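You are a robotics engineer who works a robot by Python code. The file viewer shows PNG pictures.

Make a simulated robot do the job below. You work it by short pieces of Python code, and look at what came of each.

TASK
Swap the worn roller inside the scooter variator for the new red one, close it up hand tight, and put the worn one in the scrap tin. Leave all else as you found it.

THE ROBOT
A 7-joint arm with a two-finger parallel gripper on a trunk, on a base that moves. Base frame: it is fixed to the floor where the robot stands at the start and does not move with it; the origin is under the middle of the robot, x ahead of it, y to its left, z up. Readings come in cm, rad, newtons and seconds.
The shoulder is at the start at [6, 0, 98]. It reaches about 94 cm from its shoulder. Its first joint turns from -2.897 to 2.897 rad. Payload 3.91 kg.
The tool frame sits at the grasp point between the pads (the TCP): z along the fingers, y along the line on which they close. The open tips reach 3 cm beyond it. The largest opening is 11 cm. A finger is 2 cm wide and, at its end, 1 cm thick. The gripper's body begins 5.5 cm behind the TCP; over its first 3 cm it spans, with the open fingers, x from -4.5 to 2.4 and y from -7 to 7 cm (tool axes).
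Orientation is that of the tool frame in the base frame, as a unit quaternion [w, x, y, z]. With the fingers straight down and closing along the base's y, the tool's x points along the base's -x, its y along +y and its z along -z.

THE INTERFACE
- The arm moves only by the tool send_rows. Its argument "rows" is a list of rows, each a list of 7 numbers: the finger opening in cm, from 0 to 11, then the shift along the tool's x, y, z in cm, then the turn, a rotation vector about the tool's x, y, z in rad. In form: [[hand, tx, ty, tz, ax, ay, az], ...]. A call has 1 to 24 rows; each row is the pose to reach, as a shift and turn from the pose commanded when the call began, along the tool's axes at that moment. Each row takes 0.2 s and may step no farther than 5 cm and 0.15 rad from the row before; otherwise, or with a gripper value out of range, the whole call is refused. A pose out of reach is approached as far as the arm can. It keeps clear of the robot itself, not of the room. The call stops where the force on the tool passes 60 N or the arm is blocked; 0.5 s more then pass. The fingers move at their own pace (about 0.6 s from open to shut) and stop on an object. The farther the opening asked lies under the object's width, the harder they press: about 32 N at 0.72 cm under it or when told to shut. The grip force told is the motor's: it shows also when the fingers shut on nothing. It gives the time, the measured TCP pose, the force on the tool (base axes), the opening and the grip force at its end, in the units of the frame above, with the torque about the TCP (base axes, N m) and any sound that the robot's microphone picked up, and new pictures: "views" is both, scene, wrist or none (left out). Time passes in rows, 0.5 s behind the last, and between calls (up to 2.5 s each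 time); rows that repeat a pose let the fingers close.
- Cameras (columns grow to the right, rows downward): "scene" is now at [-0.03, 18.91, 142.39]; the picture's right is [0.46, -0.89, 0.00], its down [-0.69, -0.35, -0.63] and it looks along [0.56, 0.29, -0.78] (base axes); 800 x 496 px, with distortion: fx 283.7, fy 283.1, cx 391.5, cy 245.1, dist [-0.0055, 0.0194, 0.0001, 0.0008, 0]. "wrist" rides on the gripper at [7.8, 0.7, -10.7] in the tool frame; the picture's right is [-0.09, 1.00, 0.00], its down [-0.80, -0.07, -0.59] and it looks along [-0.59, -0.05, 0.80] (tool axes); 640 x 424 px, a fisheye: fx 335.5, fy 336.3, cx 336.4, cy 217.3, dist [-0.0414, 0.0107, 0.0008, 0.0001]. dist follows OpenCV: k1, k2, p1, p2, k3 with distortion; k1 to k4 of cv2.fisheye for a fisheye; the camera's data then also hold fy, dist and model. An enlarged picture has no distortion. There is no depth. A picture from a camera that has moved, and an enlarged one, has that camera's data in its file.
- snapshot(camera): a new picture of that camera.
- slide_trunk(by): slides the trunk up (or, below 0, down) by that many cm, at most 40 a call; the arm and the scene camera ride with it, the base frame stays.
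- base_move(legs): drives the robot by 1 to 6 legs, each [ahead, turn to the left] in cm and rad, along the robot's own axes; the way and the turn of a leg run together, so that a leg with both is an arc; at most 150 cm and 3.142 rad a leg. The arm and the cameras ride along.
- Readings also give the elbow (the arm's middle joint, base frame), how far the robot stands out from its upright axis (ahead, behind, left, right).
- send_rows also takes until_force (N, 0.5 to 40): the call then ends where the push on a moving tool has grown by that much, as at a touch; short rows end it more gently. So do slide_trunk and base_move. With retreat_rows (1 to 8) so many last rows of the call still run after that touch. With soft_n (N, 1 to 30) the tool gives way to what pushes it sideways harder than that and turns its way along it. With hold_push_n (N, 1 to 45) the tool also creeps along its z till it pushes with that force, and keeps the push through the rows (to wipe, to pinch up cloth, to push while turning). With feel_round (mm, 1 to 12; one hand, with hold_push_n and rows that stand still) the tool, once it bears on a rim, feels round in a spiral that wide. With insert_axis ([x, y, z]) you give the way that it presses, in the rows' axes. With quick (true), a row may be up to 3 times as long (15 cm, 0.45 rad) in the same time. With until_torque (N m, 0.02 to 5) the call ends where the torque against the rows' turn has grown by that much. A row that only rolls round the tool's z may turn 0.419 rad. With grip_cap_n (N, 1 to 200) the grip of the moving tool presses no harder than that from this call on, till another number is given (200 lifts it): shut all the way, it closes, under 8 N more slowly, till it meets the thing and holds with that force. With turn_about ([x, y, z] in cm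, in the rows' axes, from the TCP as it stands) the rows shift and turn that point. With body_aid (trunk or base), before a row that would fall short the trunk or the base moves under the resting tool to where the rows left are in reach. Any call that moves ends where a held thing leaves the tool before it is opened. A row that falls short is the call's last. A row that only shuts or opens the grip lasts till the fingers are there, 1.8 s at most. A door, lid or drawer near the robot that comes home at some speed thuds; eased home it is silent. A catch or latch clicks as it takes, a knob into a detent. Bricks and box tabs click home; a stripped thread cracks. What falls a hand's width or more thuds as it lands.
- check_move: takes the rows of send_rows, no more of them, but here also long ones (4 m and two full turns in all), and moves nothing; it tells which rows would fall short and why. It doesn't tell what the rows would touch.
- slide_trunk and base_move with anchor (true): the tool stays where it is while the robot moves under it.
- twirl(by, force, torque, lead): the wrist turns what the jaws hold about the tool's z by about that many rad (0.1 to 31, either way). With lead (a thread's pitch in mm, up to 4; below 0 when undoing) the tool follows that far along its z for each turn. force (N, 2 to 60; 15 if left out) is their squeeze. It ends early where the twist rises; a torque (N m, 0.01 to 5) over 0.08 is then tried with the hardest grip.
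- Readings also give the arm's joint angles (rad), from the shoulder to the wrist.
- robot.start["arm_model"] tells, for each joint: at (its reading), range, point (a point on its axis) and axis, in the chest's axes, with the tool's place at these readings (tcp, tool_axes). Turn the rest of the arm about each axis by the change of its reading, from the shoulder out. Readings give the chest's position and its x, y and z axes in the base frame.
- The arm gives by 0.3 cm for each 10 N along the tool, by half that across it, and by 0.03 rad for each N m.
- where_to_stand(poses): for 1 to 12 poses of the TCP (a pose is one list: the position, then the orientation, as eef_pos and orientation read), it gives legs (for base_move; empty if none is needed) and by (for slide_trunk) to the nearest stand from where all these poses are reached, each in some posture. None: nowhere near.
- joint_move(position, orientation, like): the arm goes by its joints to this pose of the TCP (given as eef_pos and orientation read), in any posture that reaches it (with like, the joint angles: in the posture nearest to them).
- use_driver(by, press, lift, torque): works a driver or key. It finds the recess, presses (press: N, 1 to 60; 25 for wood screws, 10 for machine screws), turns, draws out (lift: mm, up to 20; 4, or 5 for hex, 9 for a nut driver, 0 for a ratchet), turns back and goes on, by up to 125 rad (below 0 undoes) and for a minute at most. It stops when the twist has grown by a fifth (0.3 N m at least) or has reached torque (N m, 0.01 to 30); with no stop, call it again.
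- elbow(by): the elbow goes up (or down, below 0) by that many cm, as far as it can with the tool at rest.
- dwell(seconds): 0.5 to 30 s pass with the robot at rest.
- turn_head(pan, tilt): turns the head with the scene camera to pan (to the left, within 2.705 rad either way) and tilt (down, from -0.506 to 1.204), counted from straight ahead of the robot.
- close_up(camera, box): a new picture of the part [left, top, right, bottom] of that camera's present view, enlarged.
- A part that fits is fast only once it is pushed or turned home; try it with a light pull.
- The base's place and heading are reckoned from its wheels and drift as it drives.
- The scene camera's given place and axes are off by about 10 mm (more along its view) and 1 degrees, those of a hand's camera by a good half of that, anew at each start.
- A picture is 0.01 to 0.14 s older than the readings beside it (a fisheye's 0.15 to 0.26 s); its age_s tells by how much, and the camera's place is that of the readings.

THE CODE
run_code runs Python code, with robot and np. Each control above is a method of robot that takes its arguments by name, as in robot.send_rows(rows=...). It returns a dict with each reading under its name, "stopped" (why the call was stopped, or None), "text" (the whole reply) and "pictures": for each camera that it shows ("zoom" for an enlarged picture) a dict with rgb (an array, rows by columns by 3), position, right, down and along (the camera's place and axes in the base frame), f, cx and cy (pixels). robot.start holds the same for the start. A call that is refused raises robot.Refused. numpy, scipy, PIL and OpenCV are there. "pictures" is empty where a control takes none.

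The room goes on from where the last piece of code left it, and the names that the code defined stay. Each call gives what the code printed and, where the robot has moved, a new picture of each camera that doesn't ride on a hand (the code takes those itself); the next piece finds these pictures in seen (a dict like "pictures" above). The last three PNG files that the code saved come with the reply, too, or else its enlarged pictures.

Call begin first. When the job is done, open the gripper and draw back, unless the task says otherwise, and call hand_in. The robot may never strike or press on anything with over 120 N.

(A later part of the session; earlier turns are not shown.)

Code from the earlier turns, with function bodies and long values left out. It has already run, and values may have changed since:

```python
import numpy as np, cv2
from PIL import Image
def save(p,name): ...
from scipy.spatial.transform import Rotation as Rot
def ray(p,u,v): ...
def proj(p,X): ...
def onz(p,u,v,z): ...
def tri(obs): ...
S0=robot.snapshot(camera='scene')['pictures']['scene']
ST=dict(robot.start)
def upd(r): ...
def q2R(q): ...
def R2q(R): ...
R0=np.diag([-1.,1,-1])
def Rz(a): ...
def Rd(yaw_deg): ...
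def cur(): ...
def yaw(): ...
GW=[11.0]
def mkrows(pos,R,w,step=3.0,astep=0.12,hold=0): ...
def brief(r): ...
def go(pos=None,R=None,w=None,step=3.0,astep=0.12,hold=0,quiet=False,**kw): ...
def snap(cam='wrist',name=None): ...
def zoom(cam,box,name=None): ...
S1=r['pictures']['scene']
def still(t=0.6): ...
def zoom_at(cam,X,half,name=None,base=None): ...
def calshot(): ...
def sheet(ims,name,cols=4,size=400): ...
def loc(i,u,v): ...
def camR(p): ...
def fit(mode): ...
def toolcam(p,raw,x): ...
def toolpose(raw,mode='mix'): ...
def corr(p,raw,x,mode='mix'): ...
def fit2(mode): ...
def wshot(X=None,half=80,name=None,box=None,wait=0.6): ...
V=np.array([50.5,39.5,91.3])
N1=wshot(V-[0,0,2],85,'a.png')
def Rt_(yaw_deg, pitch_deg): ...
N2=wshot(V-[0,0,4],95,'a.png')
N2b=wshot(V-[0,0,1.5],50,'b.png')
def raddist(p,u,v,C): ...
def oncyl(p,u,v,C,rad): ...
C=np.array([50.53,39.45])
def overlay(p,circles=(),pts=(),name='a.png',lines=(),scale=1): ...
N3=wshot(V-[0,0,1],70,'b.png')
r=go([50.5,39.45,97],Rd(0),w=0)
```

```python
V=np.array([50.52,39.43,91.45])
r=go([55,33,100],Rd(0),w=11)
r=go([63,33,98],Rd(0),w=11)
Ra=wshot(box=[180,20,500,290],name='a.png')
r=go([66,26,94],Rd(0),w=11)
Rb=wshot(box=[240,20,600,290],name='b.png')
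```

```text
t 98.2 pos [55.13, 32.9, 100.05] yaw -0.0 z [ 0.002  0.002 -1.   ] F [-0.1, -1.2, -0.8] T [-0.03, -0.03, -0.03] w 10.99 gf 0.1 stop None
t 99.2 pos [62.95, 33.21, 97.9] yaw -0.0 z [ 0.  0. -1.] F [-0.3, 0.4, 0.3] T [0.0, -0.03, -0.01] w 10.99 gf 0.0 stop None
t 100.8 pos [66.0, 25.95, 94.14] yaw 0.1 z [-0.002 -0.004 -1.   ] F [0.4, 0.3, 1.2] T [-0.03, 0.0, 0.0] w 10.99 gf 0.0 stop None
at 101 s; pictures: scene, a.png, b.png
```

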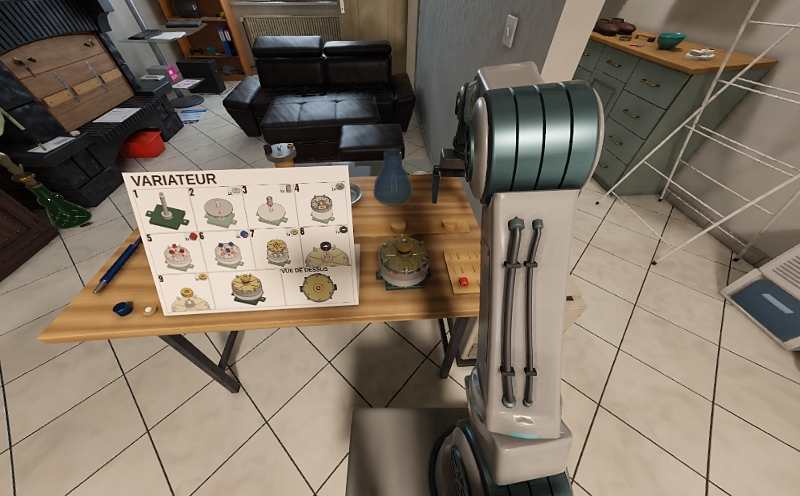

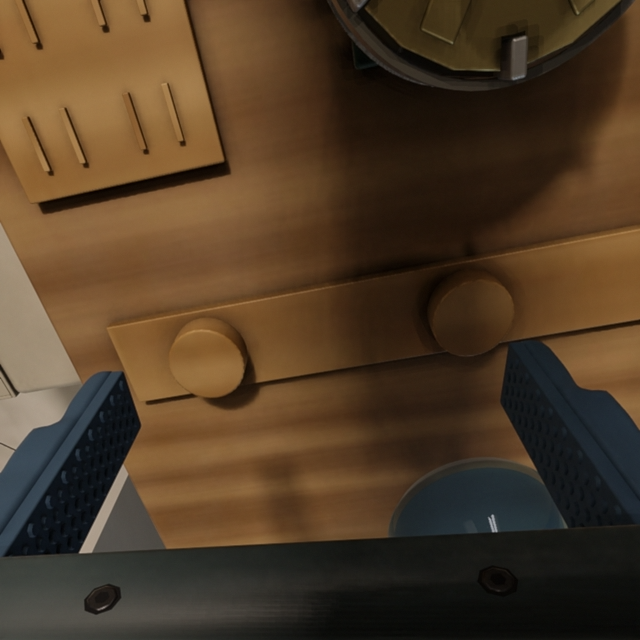

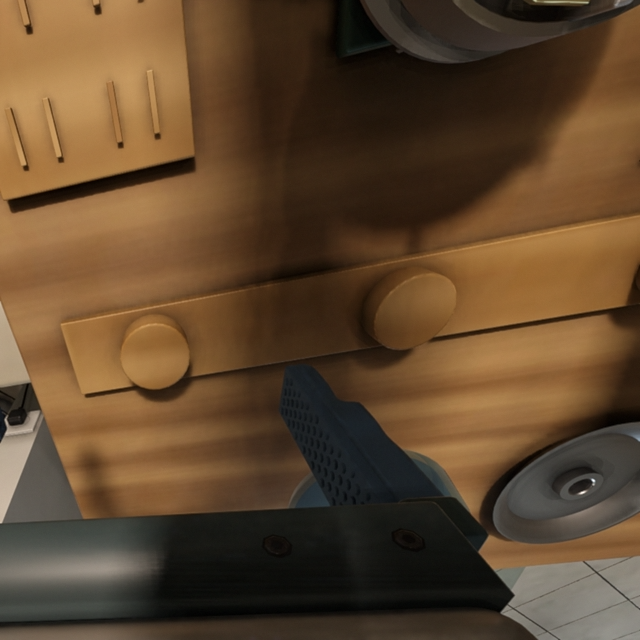

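```python
R1,e=tri([(Ra,206,363),(Rb,155,356)]); print(R1,e)
R2,e=tri([(Ra,475,317),(Rb,415,311)]); print(R2,e)
print('strip',tri([(Ra,108,326),(Rb,61,323)]),tri([(Ra,144,400),(Rb,83,393)]))
print('tray',tri([(Ra,224,161),(Rb,193,156)]))
print('flask near edge',onz(Ra,480,458,81), 'flask top', tri([(S1,393,152),(S0,436,130)]))
a=overlay(Ra,[(R1,1.8),(R2,1.8)],name=None); b=overlay(Rb,[(R1,1.8),(R2,1.8)],name=None)
Image.fromarray(np.hstack([a,b])).save('a.png')
```

```text
[67.79  26.721 82.559] [0.001, 0.001]
[66.442 41.278 82.172] [0.025, 0.025]
strip (array([66.074, 21.025, 80.443]), [0.011, 0.011]) (array([71.351, 21.462, 79.801]), [0.011, 0.011])
tray (array([58.446, 29.151, 80.455]), [0.0, 0.0])
flask near edge [76.753 42.915 81.   ] flask top (array([78.166, 43.899, 97.989]), [0.214, 0.214])
at 101 s; pictures: a.png
```

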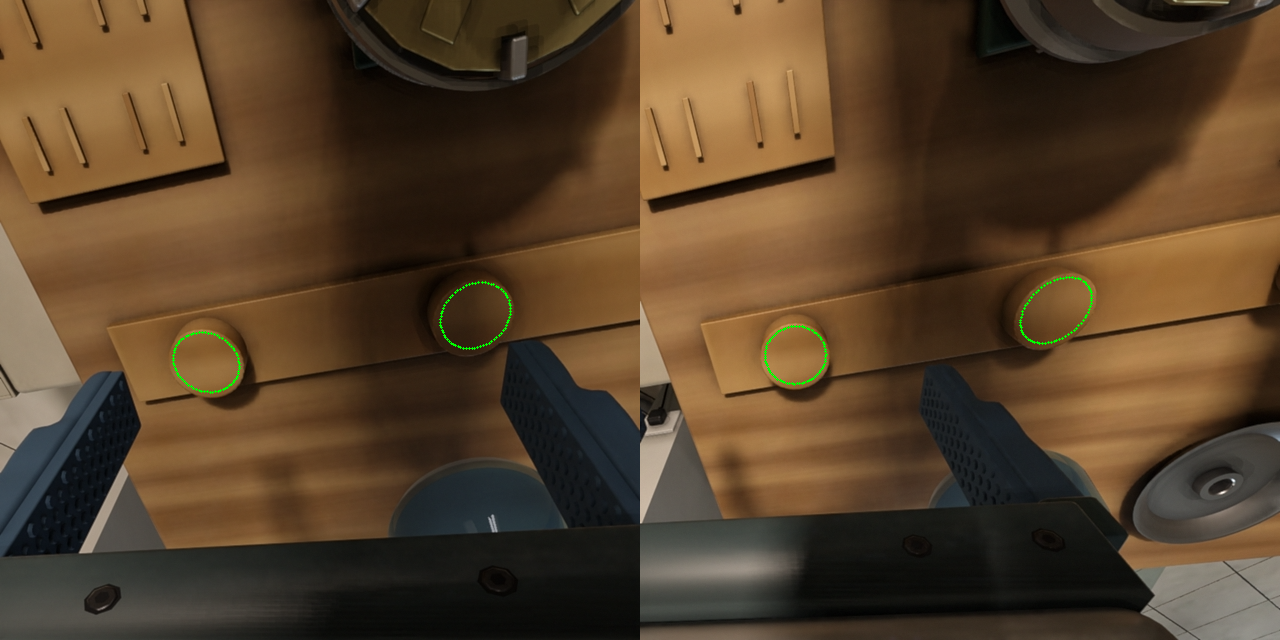

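```python
R1=np.array([67.85,26.7,82.3]); R2=np.array([66.42,41.25,82.3])
r=go([58,32,100],Rd(0),w=5,quiet=True)
r=go([V[0],V[1],97],Rd(0),w=5)
r=go([V[0],V[1],93.3],Rd(0),w=5,step=1,until_force=4)
N4=wshot(V,70,'a.png')
print(onz(N4['tool'],320,320,1.85))
r=go(None,None,w=2.5,hold=4)
N5=wshot(V,70,'b.png'); brief(ST)
```

```text
t 104.2 pos [50.57, 39.44, 97.11] yaw -0.0 z [ 0.002  0.008 -1.   ] F [0.3, 0.6, 0.2] T [-0.02, -0.02, 0.02] w 5.0 gf 0.0 stop None
t 106.3 pos [50.5, 39.46, 93.31] yaw -0.1 z [-0.    -0.002 -1.   ] F [0.6, 0.4, -0.2] T [-0.04, 0.03, -0.01] w 5.0 gf 0.1 stop None
[0.149 0.045 1.85 ]
t 108.3 pos [50.51, 39.46, 93.32] yaw -0.1 z [-0.    -0.002 -1.   ] F [0.6, -0.4, 0.9] T [0.01, 0.01, 0.02] w 3.5 gf 31.9 stop None
t 108.9 pos [50.51, 39.46, 93.32] yaw -0.1 z [-0.    -0.002 -1.   ] F [0.4, 0.6, 0.6] T [0.0, 0.0, 0.0] w 3.5 gf 31.9 stop None
at 109 s; pictures: scene, a.png, b.png
```

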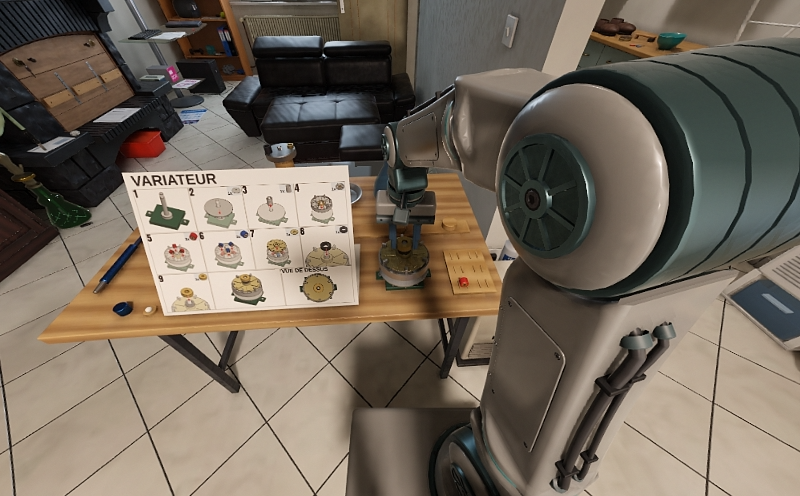

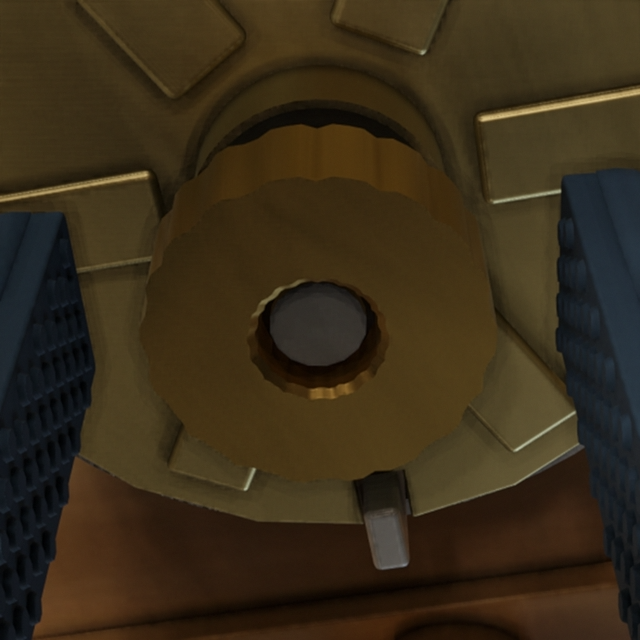

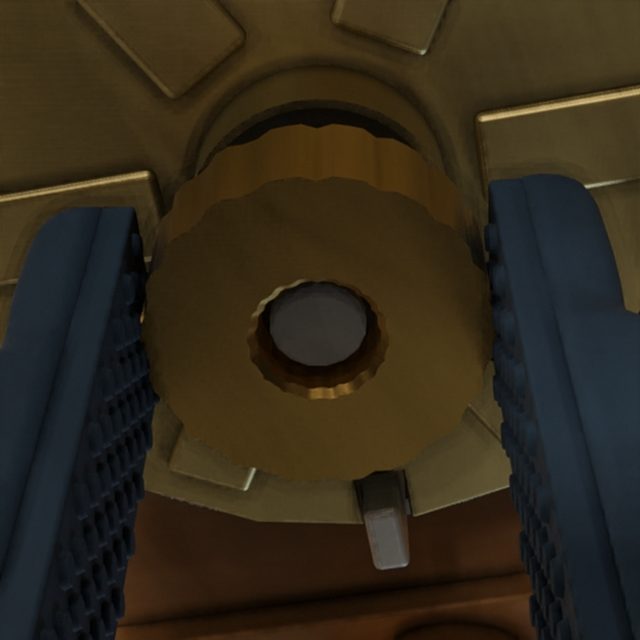

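```python
print(onz(N5['tool'],318,338,1.85))
def rel(d=(0,0,0),a=(0,0,0),w=None,n=None,hold=0,quiet=False,step=3.0,astep=0.12,**kw):
    if w is None: w=GW[0]
    GW[0]=w
    d=np.array(d,float);a=np.array(a,float)
    if n is None: n=max(1,int(np.ceil(np.linalg.norm(d)/step)),int(np.ceil(np.linalg.norm(a)/astep)))
    rows=[[w,*(d*(i+1)/n),*(a*(i+1)/n)] for i in range(n)]+[[w,*d,*a]]*hold
    r=upd(robot.send_rows(rows=[[float(x) for x in row] for row in rows],**kw))
    if not quiet or r['stopped']: brief(r)
    return r
for i in range(10):
    r=rel(a=(0,0,-0.02),hold=2)
    if abs(r['wrist_torque'][2])>1.0: break
N6=wshot(V,70,'a.png')
```

```text
[-0.06   0.009  1.85 ]
t 109.6 pos [50.51, 39.46, 93.32] yaw 0.9 z [ 0.    -0.002 -1.   ] F [0.6, -0.3, 0.7] T [0.02, 0.0, -0.31] w 3.5 gf 31.8 stop None
t 110.9 pos [50.51, 39.46, 93.32] yaw 1.8 z [ 0.002 -0.002 -1.   ] F [-1.6, -1.0, -3.2] T [0.03, -0.05, -0.29] w 3.5 gf 32.3 stop None
t 111.6 pos [50.51, 39.45, 93.32] yaw 2.9 z [ 0.    -0.002 -1.   ] F [2.2, 1.8, -3.6] T [-0.03, -0.05, -0.27] w 3.5 gf 32.0 stop None
t 112.3 pos [50.5, 39.45, 93.32] yaw 4.5 z [ 0.    -0.002 -1.   ] F [3.0, 0.3, -3.1] T [-0.02, -0.04, -0.29] w 3.5 gf 31.9 stop None
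t 113.0 pos [50.51, 39.45, 93.32] yaw 5.5 z [-0.004 -0.    -1.   ] F [2.8, 1.5, -0.4] T [0.02, 0.02, -0.26] w 3.5 gf 31.9 stop None
t 113.7 pos [50.51, 39.45, 93.32] yaw 6.5 z [-0.002 -0.002 -1.   ] F [2.3, 2.1, -2.9] T [-0.02, -0.04, -0.3] w 3.5 gf 32.5 stop None
t 114.4 pos [50.51, 39.45, 93.32] yaw 7.7 z [-0.002 -0.    -1.   ] F [2.8, 2.9, -3.5] T [0.01, 0.04, -0.27] w 3.5 gf 32.2 stop None
t 115.1 pos [50.51, 39.44, 93.32] yaw 9.1 z [-0.002 -0.002 -1.   ] F [2.5, 2.6, -1.8] T [-0.02, 0.0, -0.26] w 3.5 gf 31.7 stop None
t 115.8 pos [50.51, 39.44, 93.32] yaw 10.2 z [-0.004 -0.002 -1.   ] F [2.1, 2.0, -2.9] T [-0.01, 0.01, -0.22] w 3.5 gf 32.1 stop None
t 116.5 pos [50.51, 39.44, 93.32] yaw 11.3 z [-0.002 -0.002 -1.   ] F [0.3, 2.5, -1.7] T [0.02, 0.02, -0.24] w 3.5 gf 31.9 stop None
at 117 s; pictures: scene, a.png
```

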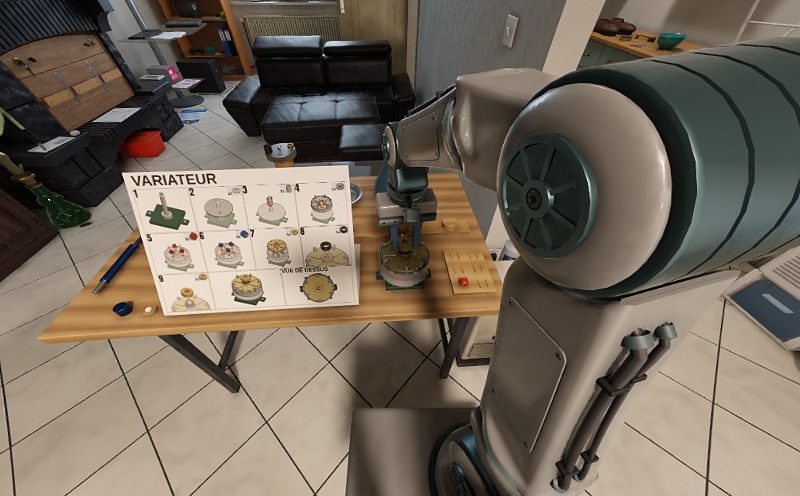

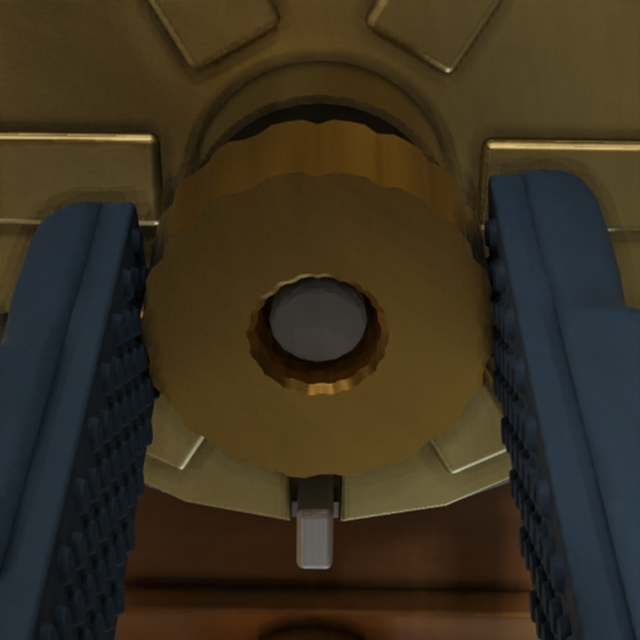

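```python
for i in range(4):
    r=rel(a=(0,0,-0.15),hold=2)
for i in range(2):
    r=rel(a=(0,0,-0.65),hold=2)
N7=wshot(V,70,'a.png')
TURN=yaw(); print(TURN, ST['joint angles'])
```

```text
t 118.0 pos [50.51, 39.43, 93.33] yaw 20.3 z [ 0.001 -0.004 -1.   ] F [-0.9, 2.4, -3.0] T [0.01, -0.03, -0.13] w 3.5 gf 31.7 stop None
t 118.9 pos [50.51, 39.42, 93.33] yaw 28.6 z [ 0.    -0.002 -1.   ] F [2.2, 1.0, -3.5] T [0.0, 0.0, -0.05] w 3.5 gf 32.4 stop None
t 119.8 pos [50.52, 39.41, 93.34] yaw 37.3 z [ 0.  0. -1.] F [4.3, 0.5, 0.7] T [0.03, 0.04, -0.03] w 3.5 gf 32.4 stop None
t 120.7 pos [50.4, 39.36, 93.41] yaw 46.3 z [-0.001 -0.003 -1.   ] F [2.9, -0.6, -0.1] T [0.0, -0.03, -0.01] w 3.5 gf 32.5 stop None
t 122.4 pos [50.45, 39.34, 93.43] yaw 83.2 z [ 0.001 -0.004 -1.   ] F [2.6, 0.5, -0.6] T [0.02, -0.16, -0.03] w 3.5 gf 31.6 stop None
t 124.1 pos [50.55, 39.34, 93.46] yaw 120.8 z [ 0.003 -0.006 -1.   ] F [2.1, -1.8, -0.1] T [0.05, -0.24, -0.04] w 3.5 gf 31.6 stop None
120.82289107124431 [-0.298, 0.101, -0.01, 1.97, -0.005, 1.068, -1.773]
at 125 s; pictures: scene, a.png
```

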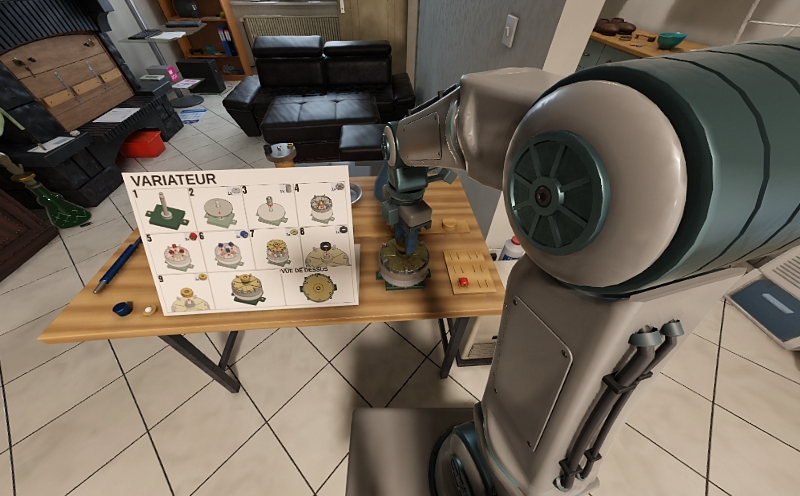

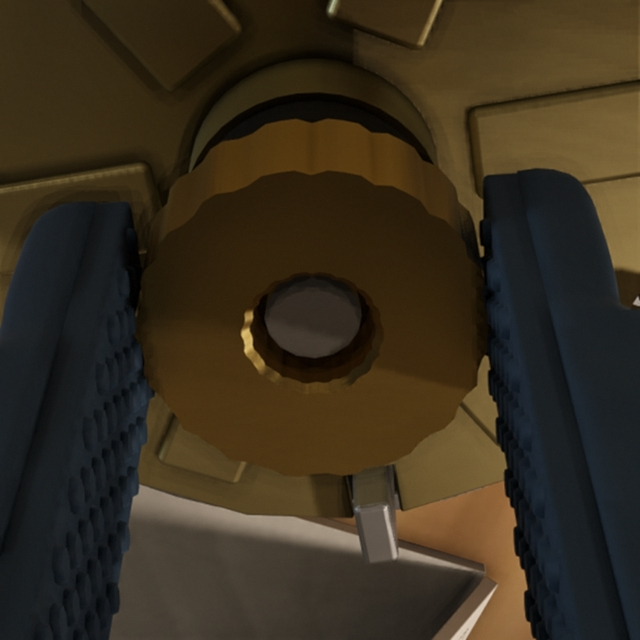

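```python
ZN=93.4
def undo_stroke():
    global TURN,ZN
    rel(w=4.5,hold=2,quiet=True)
    rel(a=(0,0,np.radians(yaw()+20)),astep=0.35,quiet=True)
    go([V[0],V[1],ZN],Rd(-20),quiet=True,hold=1)
    rel(w=2.5,hold=4,quiet=True,grip_cap_n=18)
    y0=yaw()
    r=rel(d=(0,0,-0.08),a=(0,0,-np.radians(150)),astep=0.2,hold=2)
    TURN+=yaw()-y0; ZN+=0.08
    z0=ST['eef_pos'][2]
    r=rel(d=(0,0,-0.2),n=4,hold=2)
    off=r['ft_force'][2]>-2
    print('TURN',TURN,'dz',ST['eef_pos'][2]-z0,'off',off)
    if not off: rel(d=(0,0,0.2),n=1,quiet=True)
    return off
for k in range(3):
    if undo_stroke(): break
N8=wshot(V,70,'a.png')
```

```text
t 133.9 pos [50.44, 39.36, 93.66] yaw 130.5 z [-0.007  0.003 -1.   ] F [-2.5, 5.4, -0.4] T [0.09, 0.04, -0.02] w 3.54 gf 19.2 stop None
t 135.2 pos [50.44, 39.36, 93.66] yaw 130.5 z [-0.01   0.002 -1.   ] F [-4.0, 4.3, -5.3] T [0.09, -0.01, -0.05] w 3.54 gf 17.9 stop None
TURN 270.9771411818585 dz 0.0 off False
t 144.2 pos [50.62, 39.51, 93.53] yaw 130.1 z [-0.002 -0.004 -1.   ] F [-4.5, -0.7, 0.2] T [-0.01, -0.04, -0.02] w 3.55 gf 18.8 stop None
t 145.5 pos [50.62, 39.51, 93.53] yaw 130.2 z [-0.002 -0.004 -1.   ] F [-2.9, -0.8, -4.1] T [0.06, -0.05, 0.0] w 3.55 gf 19.6 stop None
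TURN 421.2236982939032 dz 0.0 off False
t 155.0 pos [50.54, 39.43, 93.82] yaw 129.9 z [ 0.001 -0.003 -1.   ] F [0.0, -0.4, 0.0] T [-0.01, -0.02, 0.05] w 3.52 gf 18.5 stop None
t 156.3 pos [50.54, 39.43, 93.82] yaw 129.9 z [ 0.001 -0.003 -1.   ] F [-1.5, -0.5, -5.2] T [0.0, 0.0, 0.04] w 3.52 gf 18.7 stop None
TURN 571.2053573153266 dz 0.0 off False
at 157 s; pictures: scene, a.png
```

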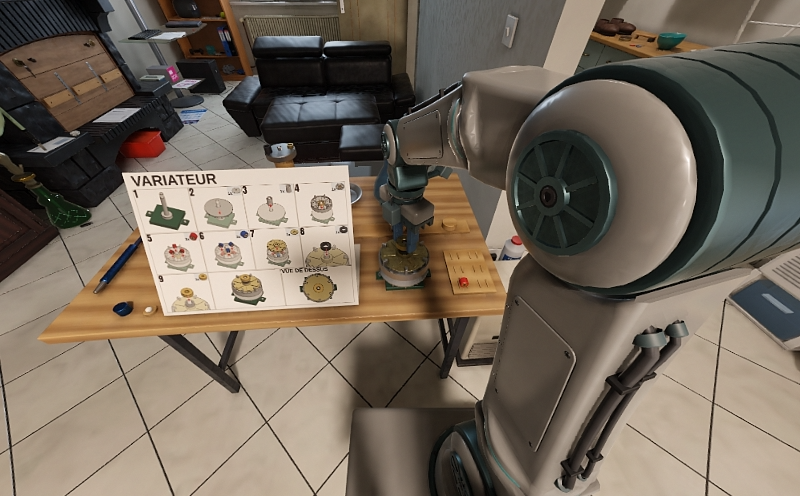

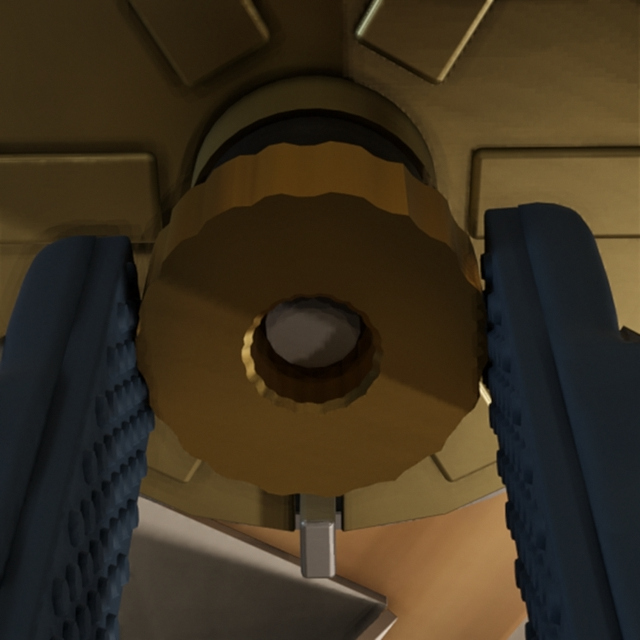

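```python
print(onz(N8['tool'],313,355,1.85), onz(N8,313,355,91.75))
for k in range(5):
    off=undo_stroke()
    if off: break
N9=wshot(V,70,'a.png')
```

```text
[0.071 0.017 1.85 ] [50.497 39.522 91.75 ]
t 166.2 pos [50.49, 39.5, 93.73] yaw 130.2 z [-0.001  0.007 -1.   ] F [-0.4, 1.8, -0.1] T [0.0, -0.01, -0.05] w 3.52 gf 18.2 stop None
t 167.5 pos [50.5, 39.51, 93.73] yaw 130.1 z [-0.002  0.005 -1.   ] F [0.0, 1.1, -5.1] T [-0.01, 0.0, 0.06] w 3.52 gf 19.0 stop None
TURN 721.3304952729874 dz 0.0 off False
t 176.7 pos [50.7, 39.36, 93.72] yaw 130.2 z [ 0.014 -0.004 -1.   ] F [9.2, -1.8, 0.8] T [-0.04, -0.14, -0.05] w 3.55 gf 15.4 stop None
t 178.0 pos [50.7, 39.36, 93.72] yaw 130.2 z [ 0.011 -0.005 -1.   ] F [7.5, -1.3, -5.5] T [-0.02, -0.25, -0.07] w 3.55 gf 15.8 stop None
TURN 871.6782199140596 dz 0.0 off False
t 187.9 pos [50.51, 39.46, 93.69] yaw 130.4 z [-0.002  0.001 -1.   ] F [-1.1, 3.5, -0.4] T [0.01, 0.01, -0.03] w 3.44 gf 16.8 stop None
t 189.1 pos [50.52, 39.46, 93.69] yaw 130.4 z [-0.003  0.003 -1.   ] F [-2.5, 4.1, -2.9] T [0.07, -0.02, -0.01] w 3.44 gf 16.5 stop None
TURN 1021.6164618090494 dz 0.0 off False
t 198.1 pos [50.51, 39.58, 93.98] yaw 130.2 z [-0.004  0.006 -1.   ] F [-0.6, 2.9, -0.1] T [0.06, -0.01, 0.0] w 3.45 gf 15.6 stop None
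t 199.4 pos [50.51, 39.58, 93.98] yaw 130.2 z [-0.004  0.006 -1.   ] F [-0.3, 2.8, -4.6] T [0.09, -0.09, 0.02] w 3.45 gf 15.6 stop None
TURN 1171.7398897255578 dz 0.0 off False
t 208.9 pos [50.48, 39.35, 94.07] yaw 130.2 z [-0.001 -0.002 -1.   ] F [-0.3, -2.9, 0.5] T [0.05, -0.06, 0.03] w 3.45 gf 15.0 stop None
t 210.2 pos [50.48, 39.35, 94.08] yaw 130.1 z [-0.001 -0.002 -1.   ] F [-1.5, -2.6, -8.5] T [-0.02, -0.03, 0.06] w 3.45 gf 15.4 stop None
TURN 1321.6387965302183 dz 0.010000000000005116 off False
at 211 s; pictures: scene, a.png
```

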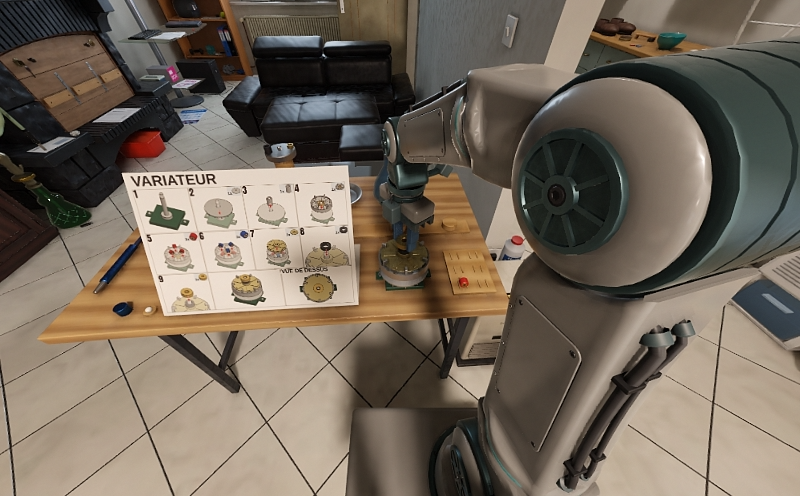

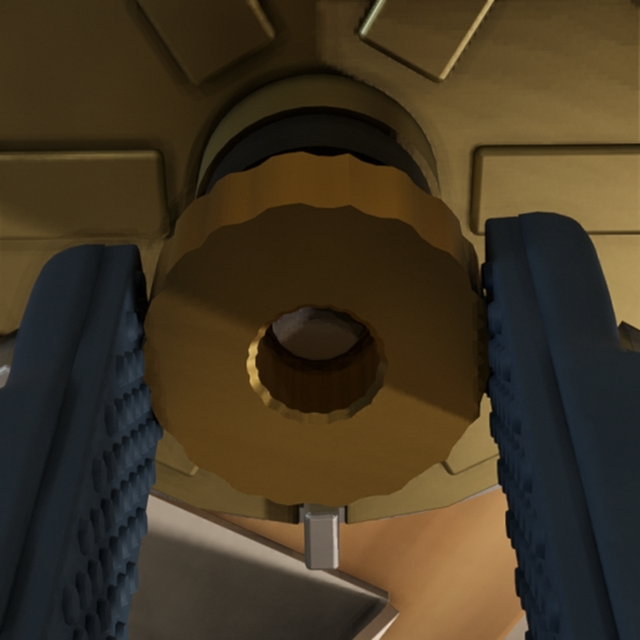

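```python
def zaxis(p,u,v,C=V):
    o,d=ray(p,u,v); t=((np.array(C[:2])-o[:2])@d[:2])/(d[:2]@d[:2]); return o+t*d
print(zaxis(N5,318,338),zaxis(N7,312,332),zaxis(N8,313,355),zaxis(N9,317,364))
print([zaxis(p['tool'],*uv,C=[0,0]) for p,uv in[(N5,(318,338)),(N7,(312,332)),(N8,(313,355)),(N9,(317,364))]])
ZN=93.95
for k in range(4):
    off=undo_stroke()
    if off: break
N10=wshot(V,70,'a.png')
```

```text
[50.517 39.404 91.616] [50.562 39.45  91.484] [50.547 39.449 91.899] [50.523 39.432 92.08 ]
[array([-0.001,  0.014,  1.753]), array([-0.   ,  0.003,  1.773]), array([-0.001,  0.01 ,  1.971]), array([-0.   ,  0.001,  1.968])]
t 220.8 pos [50.64, 39.45, 93.91] yaw 130.2 z [-0.005  0.004 -1.   ] F [-0.2, -0.7, -1.3] T [-0.02, -0.03, 0.0] w 3.44 gf 15.9 stop None
t 222.0 pos [50.72, 39.3, 94.17] yaw 130.2 z [-0.005  0.004 -1.   ] F [0.3, 0.4, -1.2] T [0.01, -0.04, -0.01] w 3.44 gf 15.8 stop None
TURN 1471.650317846869 dz 0.2600000000000051 off True
at 223 s; pictures: scene, a.png
```

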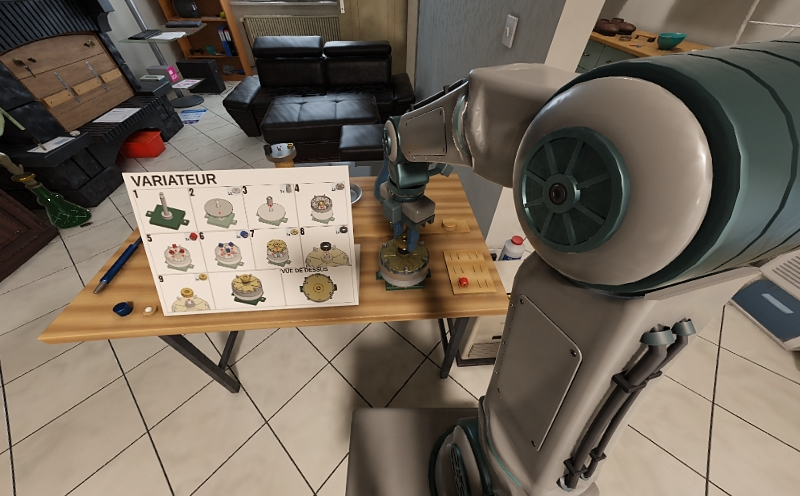

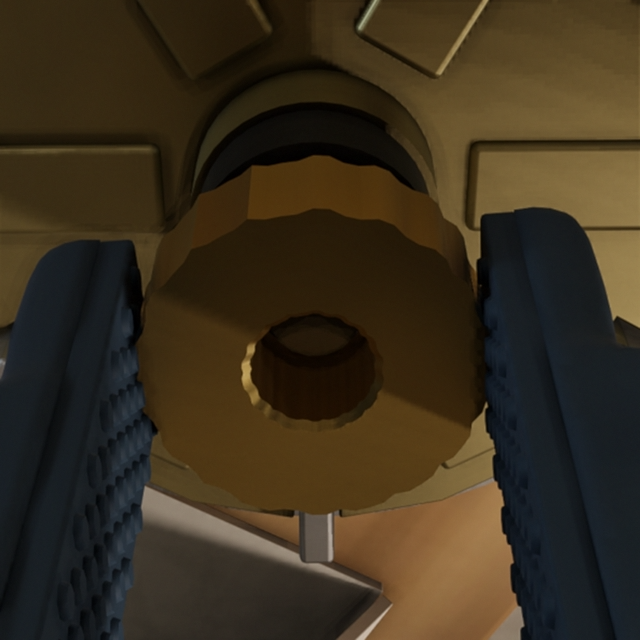

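```python
r=rel(d=(0,0,-1.5),step=0.25,until_force=5)
r=rel(d=(0,0,-2.5),step=1)
r=rel(a=(0,0,np.radians(yaw())),astep=0.25)
N11=wshot(cur()[0]-[0,0,3],90,'a.png')
Sv=zoom_at('scene',V+[0,0,1],45,'b.png')
```

```text
t 224.1 pos [50.59, 39.24, 95.75] yaw 130.2 z [-0.005  0.004 -1.   ] F [0.0, 0.6, -0.1] T [-0.03, 0.04, -0.01] w 3.44 gf 15.7 stop None
t 225.1 pos [50.48, 39.36, 98.23] yaw 130.2 z [-0.007  0.003 -1.   ] F [0.1, 0.0, -0.6] T [0.01, 0.02, 0.05] w 3.44 gf 15.9 stop None
t 227.5 pos [50.5, 39.53, 98.11] yaw -0.0 z [-0.002  0.    -1.   ] F [0.0, 0.1, -0.9] T [-0.01, -0.02, 0.0] w 3.44 gf 16.2 stop None
at 228 s; pictures: scene, a.png, b.png
```

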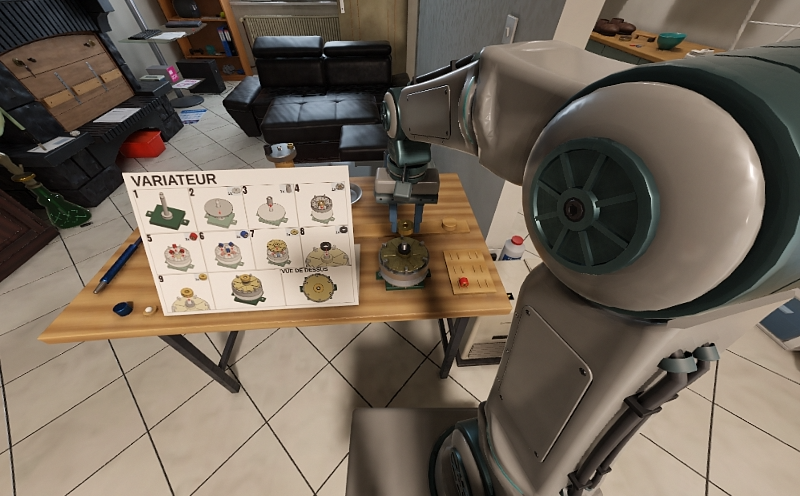

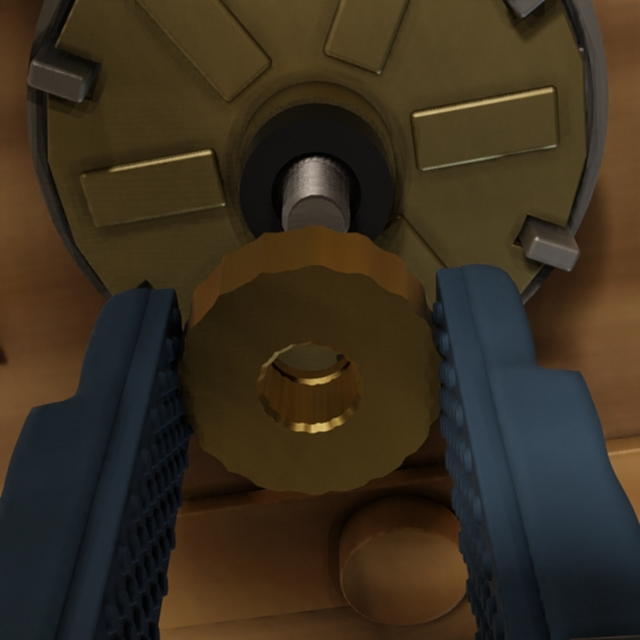

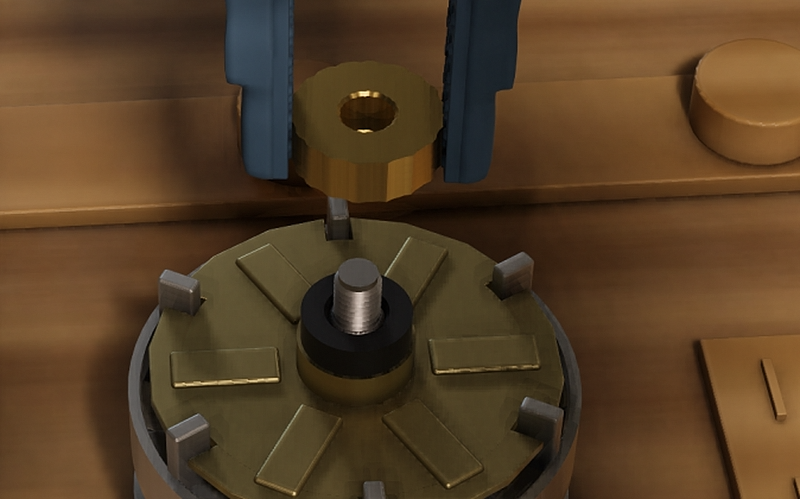

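```python
r=go([R1[0],R1[1],96],Rd(0),step=2.5)
r=go([R1[0],R1[1],87],Rd(0),step=2)
P1=wshot(R1,90,'a.png'); overlay(P1,[(R1,2.0)],name='a.png')
r=go([R1[0],R1[1],84.6],Rd(0),step=0.12,until_force=2.5)
P2=wshot(R1,90,'b.png'); brief(ST)
```

```text
t 230.4 pos [67.83, 26.38, 95.89] yaw -0.2 z [-0.004  0.002 -1.   ] F [0.3, 0.1, -0.9] T [-0.02, -0.04, 0.02] w 3.44 gf 16.0 stop None
t 231.7 pos [67.91, 26.71, 87.12] yaw -0.2 z [ 0.002 -0.    -1.   ] F [0.6, 0.2, -1.7] T [0.0, -0.01, 0.02] w 3.44 gf 16.4 stop None
t 235.4 pos [67.92, 26.8, 86.0] yaw 0.2 z [ 0.004  0.002 -1.   ] F [-0.9, -0.6, 0.8] T [-0.01, -0.01, -0.01] w 3.44 gf 16.1 stop stopped in row 13: the force on the tool changed by as much as was asked; the commanded pose now lies on the row's line, as far along as the tool got
t 236.0 pos [67.92, 26.8, 86.0] yaw 0.2 z [ 0.004  0.002 -1.   ] F [-0.5, -0.3, -0.2] T [0.03, 0.03, -0.01] w 3.44 gf 15.9 stop None
at 236 s; pictures: scene, a.png, b.png
```

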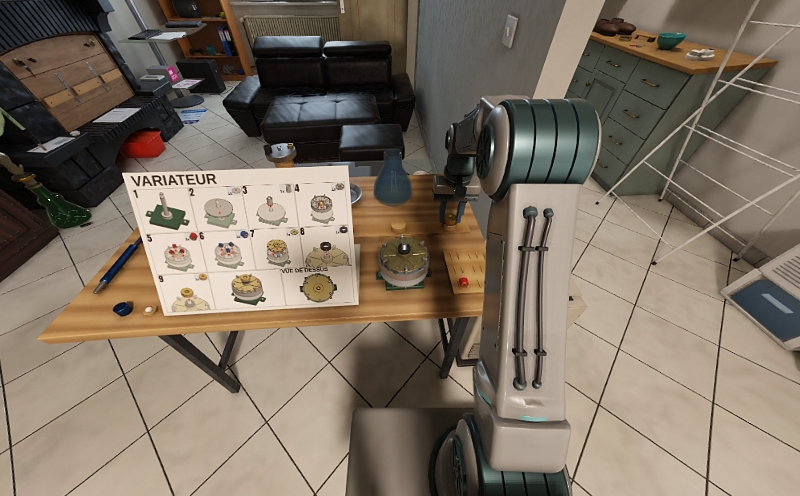

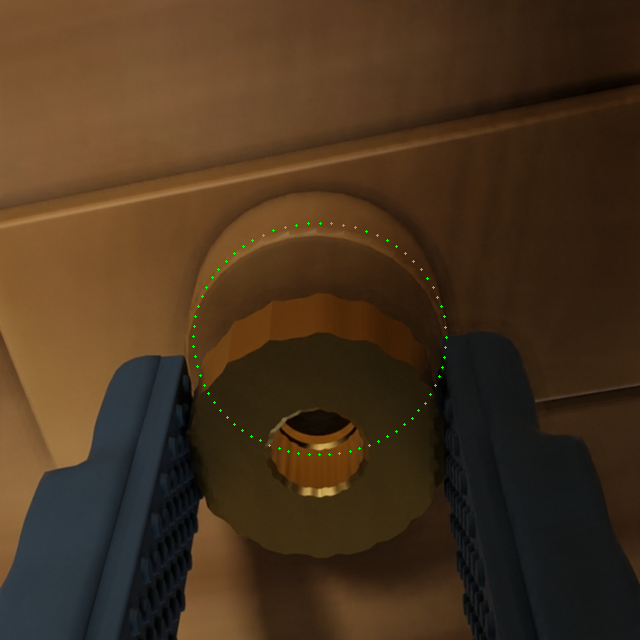

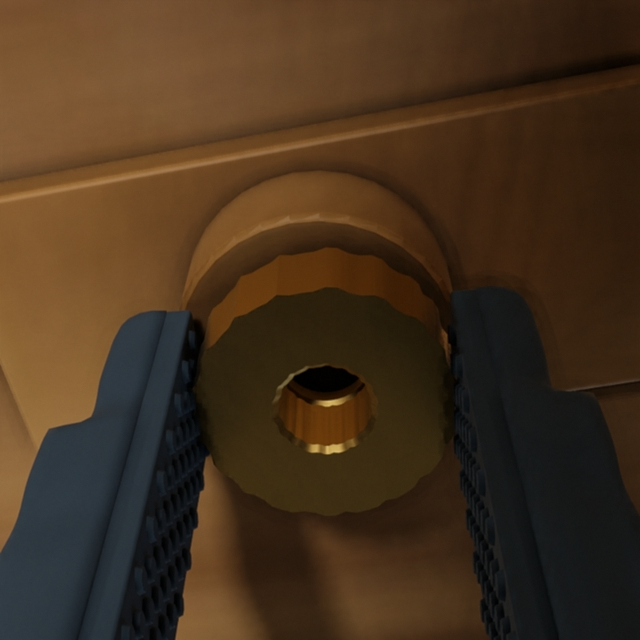

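```python
r=rel(d=(0,0,0.1),hold=3)
if r['ft_force'][2]>1:
    NUT_PLACE=cur()[0].copy()
    r=rel(w=4.8,hold=3)
    r=rel(d=(0,0,-5),step=2)
    P3=wshot(R1+[0,0,1.5],70,'a.png')
```

```text
t 236.8 pos [67.92, 26.8, 86.0] yaw 0.2 z [ 0.006  0.004 -1.   ] F [-1.2, -0.5, 2.3] T [0.01, -0.01, -0.01] w 3.44 gf 15.8 stop None
t 238.0 pos [67.89, 26.9, 85.75] yaw 0.2 z [ 0.006  0.004 -1.   ] F [0.1, 0.8, -0.2] T [-0.03, -0.04, -0.02] w 4.86 gf 0.1 stop None
t 239.1 pos [67.93, 26.76, 90.83] yaw 0.2 z [ 0.006  0.004 -1.   ] F [-0.1, 0.7, 0.0] T [0.01, -0.01, -0.03] w 4.86 gf 0.0 stop None
at 240 s; pictures: scene, a.png
```

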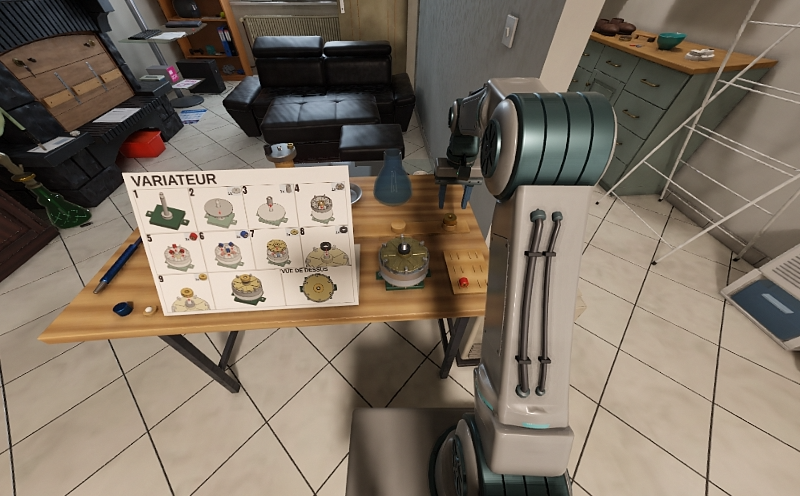

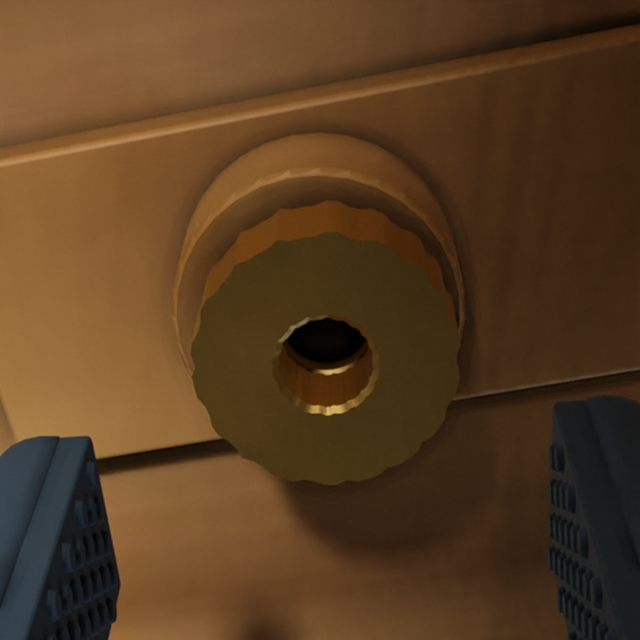

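```python
r=go([R1[0]-2,R1[1],97],Rd(0),w=4.5,quiet=True)
r=go([V[0],V[1],97],Rd(0),w=4.5)
Q0=wshot(V-[0,0,3],95,'a.png')
r=go([V[0],V[1],93.5],Rd(0),w=4.2,step=1)
r=go([V[0],V[1],92.15],Rd(0),w=4.2,step=0.4,until_force=3)
Q1=wshot(V-[0,0,1.5],60)
overlay(Q1,[([V[0],V[1],89.95],1.4),([V[0],V[1],91.2],0.5)],name='b.png')
Sv=zoom_at('scene',V-[0,0,1],40,'c.png')
```

```text
t 242.5 pos [50.56, 39.48, 97.24] yaw 0.3 z [-0.006 -0.004 -1.   ] F [-0.4, -0.2, 1.1] T [0.01, 0.0, -0.01] w 4.47 gf 0.0 stop None
t 244.5 pos [50.55, 39.57, 93.49] yaw 0.2 z [ 0.  0. -1.] F [-0.5, -0.5, 0.1] T [0.01, 0.01, 0.03] w 4.25 gf 0.0 stop None
t 245.8 pos [50.45, 39.16, 92.07] yaw -0.2 z [ 0.008  0.002 -1.   ] F [-0.2, 0.9, 0.7] T [0.01, 0.0, -0.01] w 4.25 gf 0.1 stop None
at 246 s; pictures: scene, a.png, b.png, c.png
```

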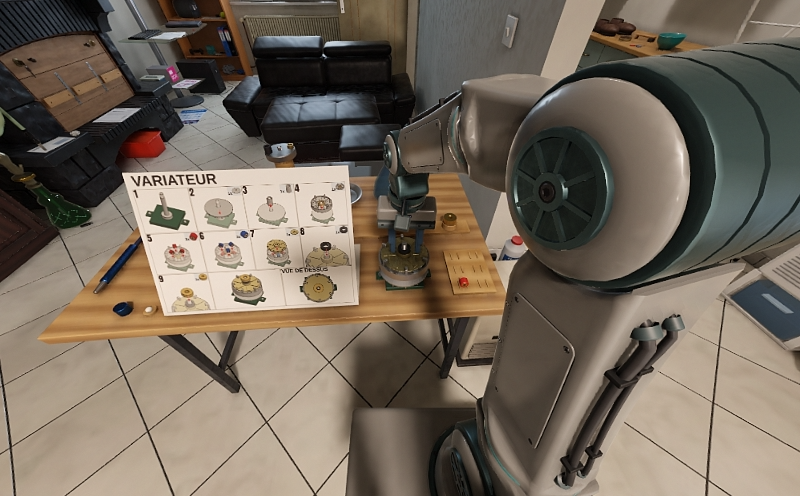

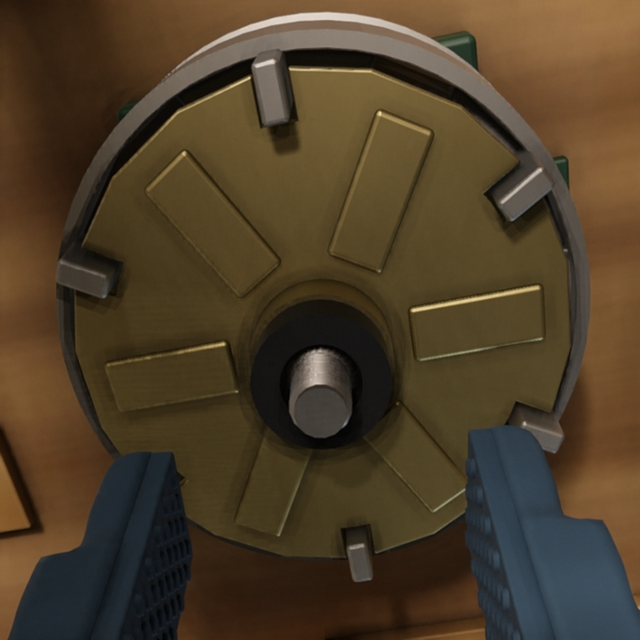

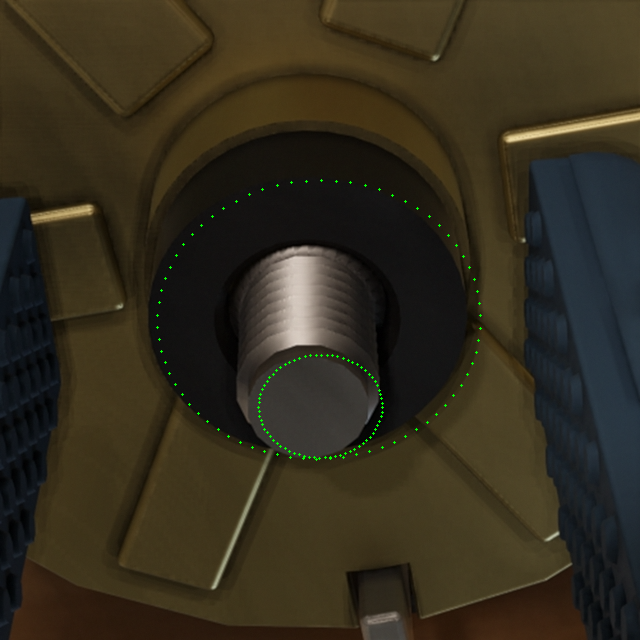

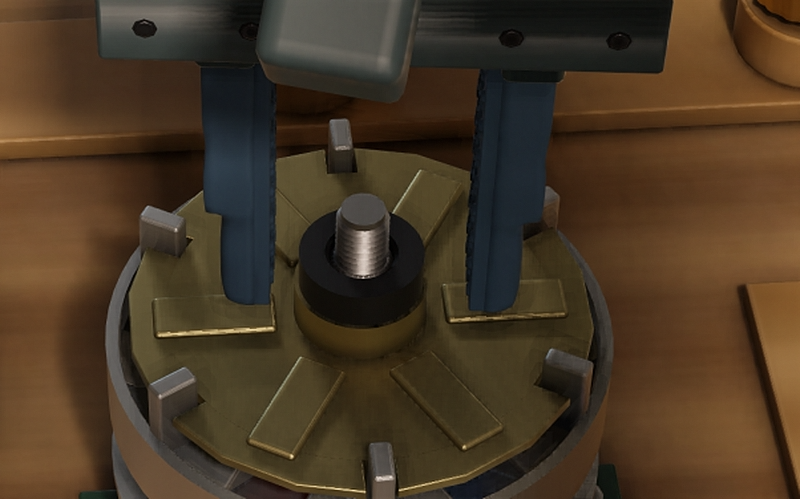

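```python
e1=onz(Q1['tool'],311,406,0.9); e2=onz(Q1['tool'],310,315,2.15); print(e1,e2)
r=rel(d=((e1[0]+e2[0])/2,(e1[1]+e2[1])/2,-0.05),hold=1)
r=rel(w=1.8,hold=5,grip_cap_n=12)
Q2=wshot(V-[0,0,1.5],60,'a.png')
r=rel(d=(0,0,-0.6),step=0.15,until_force=5)
Sv=zoom_at('scene',V-[0,0,1],40,'b.png')
```

```text
[-0.032  0.226  0.9  ] [0.084 0.234 2.15 ]
t 246.9 pos [50.32, 39.42, 92.1] yaw -0.2 z [ 0.008  0.002 -1.   ] F [0.6, -1.1, -0.4] T [-0.01, 0.01, 0.0] w 4.25 gf 0.1 stop None
t 249.6 pos [50.33, 39.44, 92.09] yaw -0.2 z [ 0.008  0.002 -1.   ] F [0.4, -0.4, 0.4] T [0.03, 0.0, -0.05] w 2.69 gf 9.0 stop None
t 251.5 pos [50.49, 39.46, 92.78] yaw -0.1 z [ 0.008  0.006 -1.   ] F [0.5, -0.2, -0.4] T [-0.03, 0.03, -0.02] w 2.69 gf 9.2 stop None
at 252 s; pictures: scene, a.png, b.png
```

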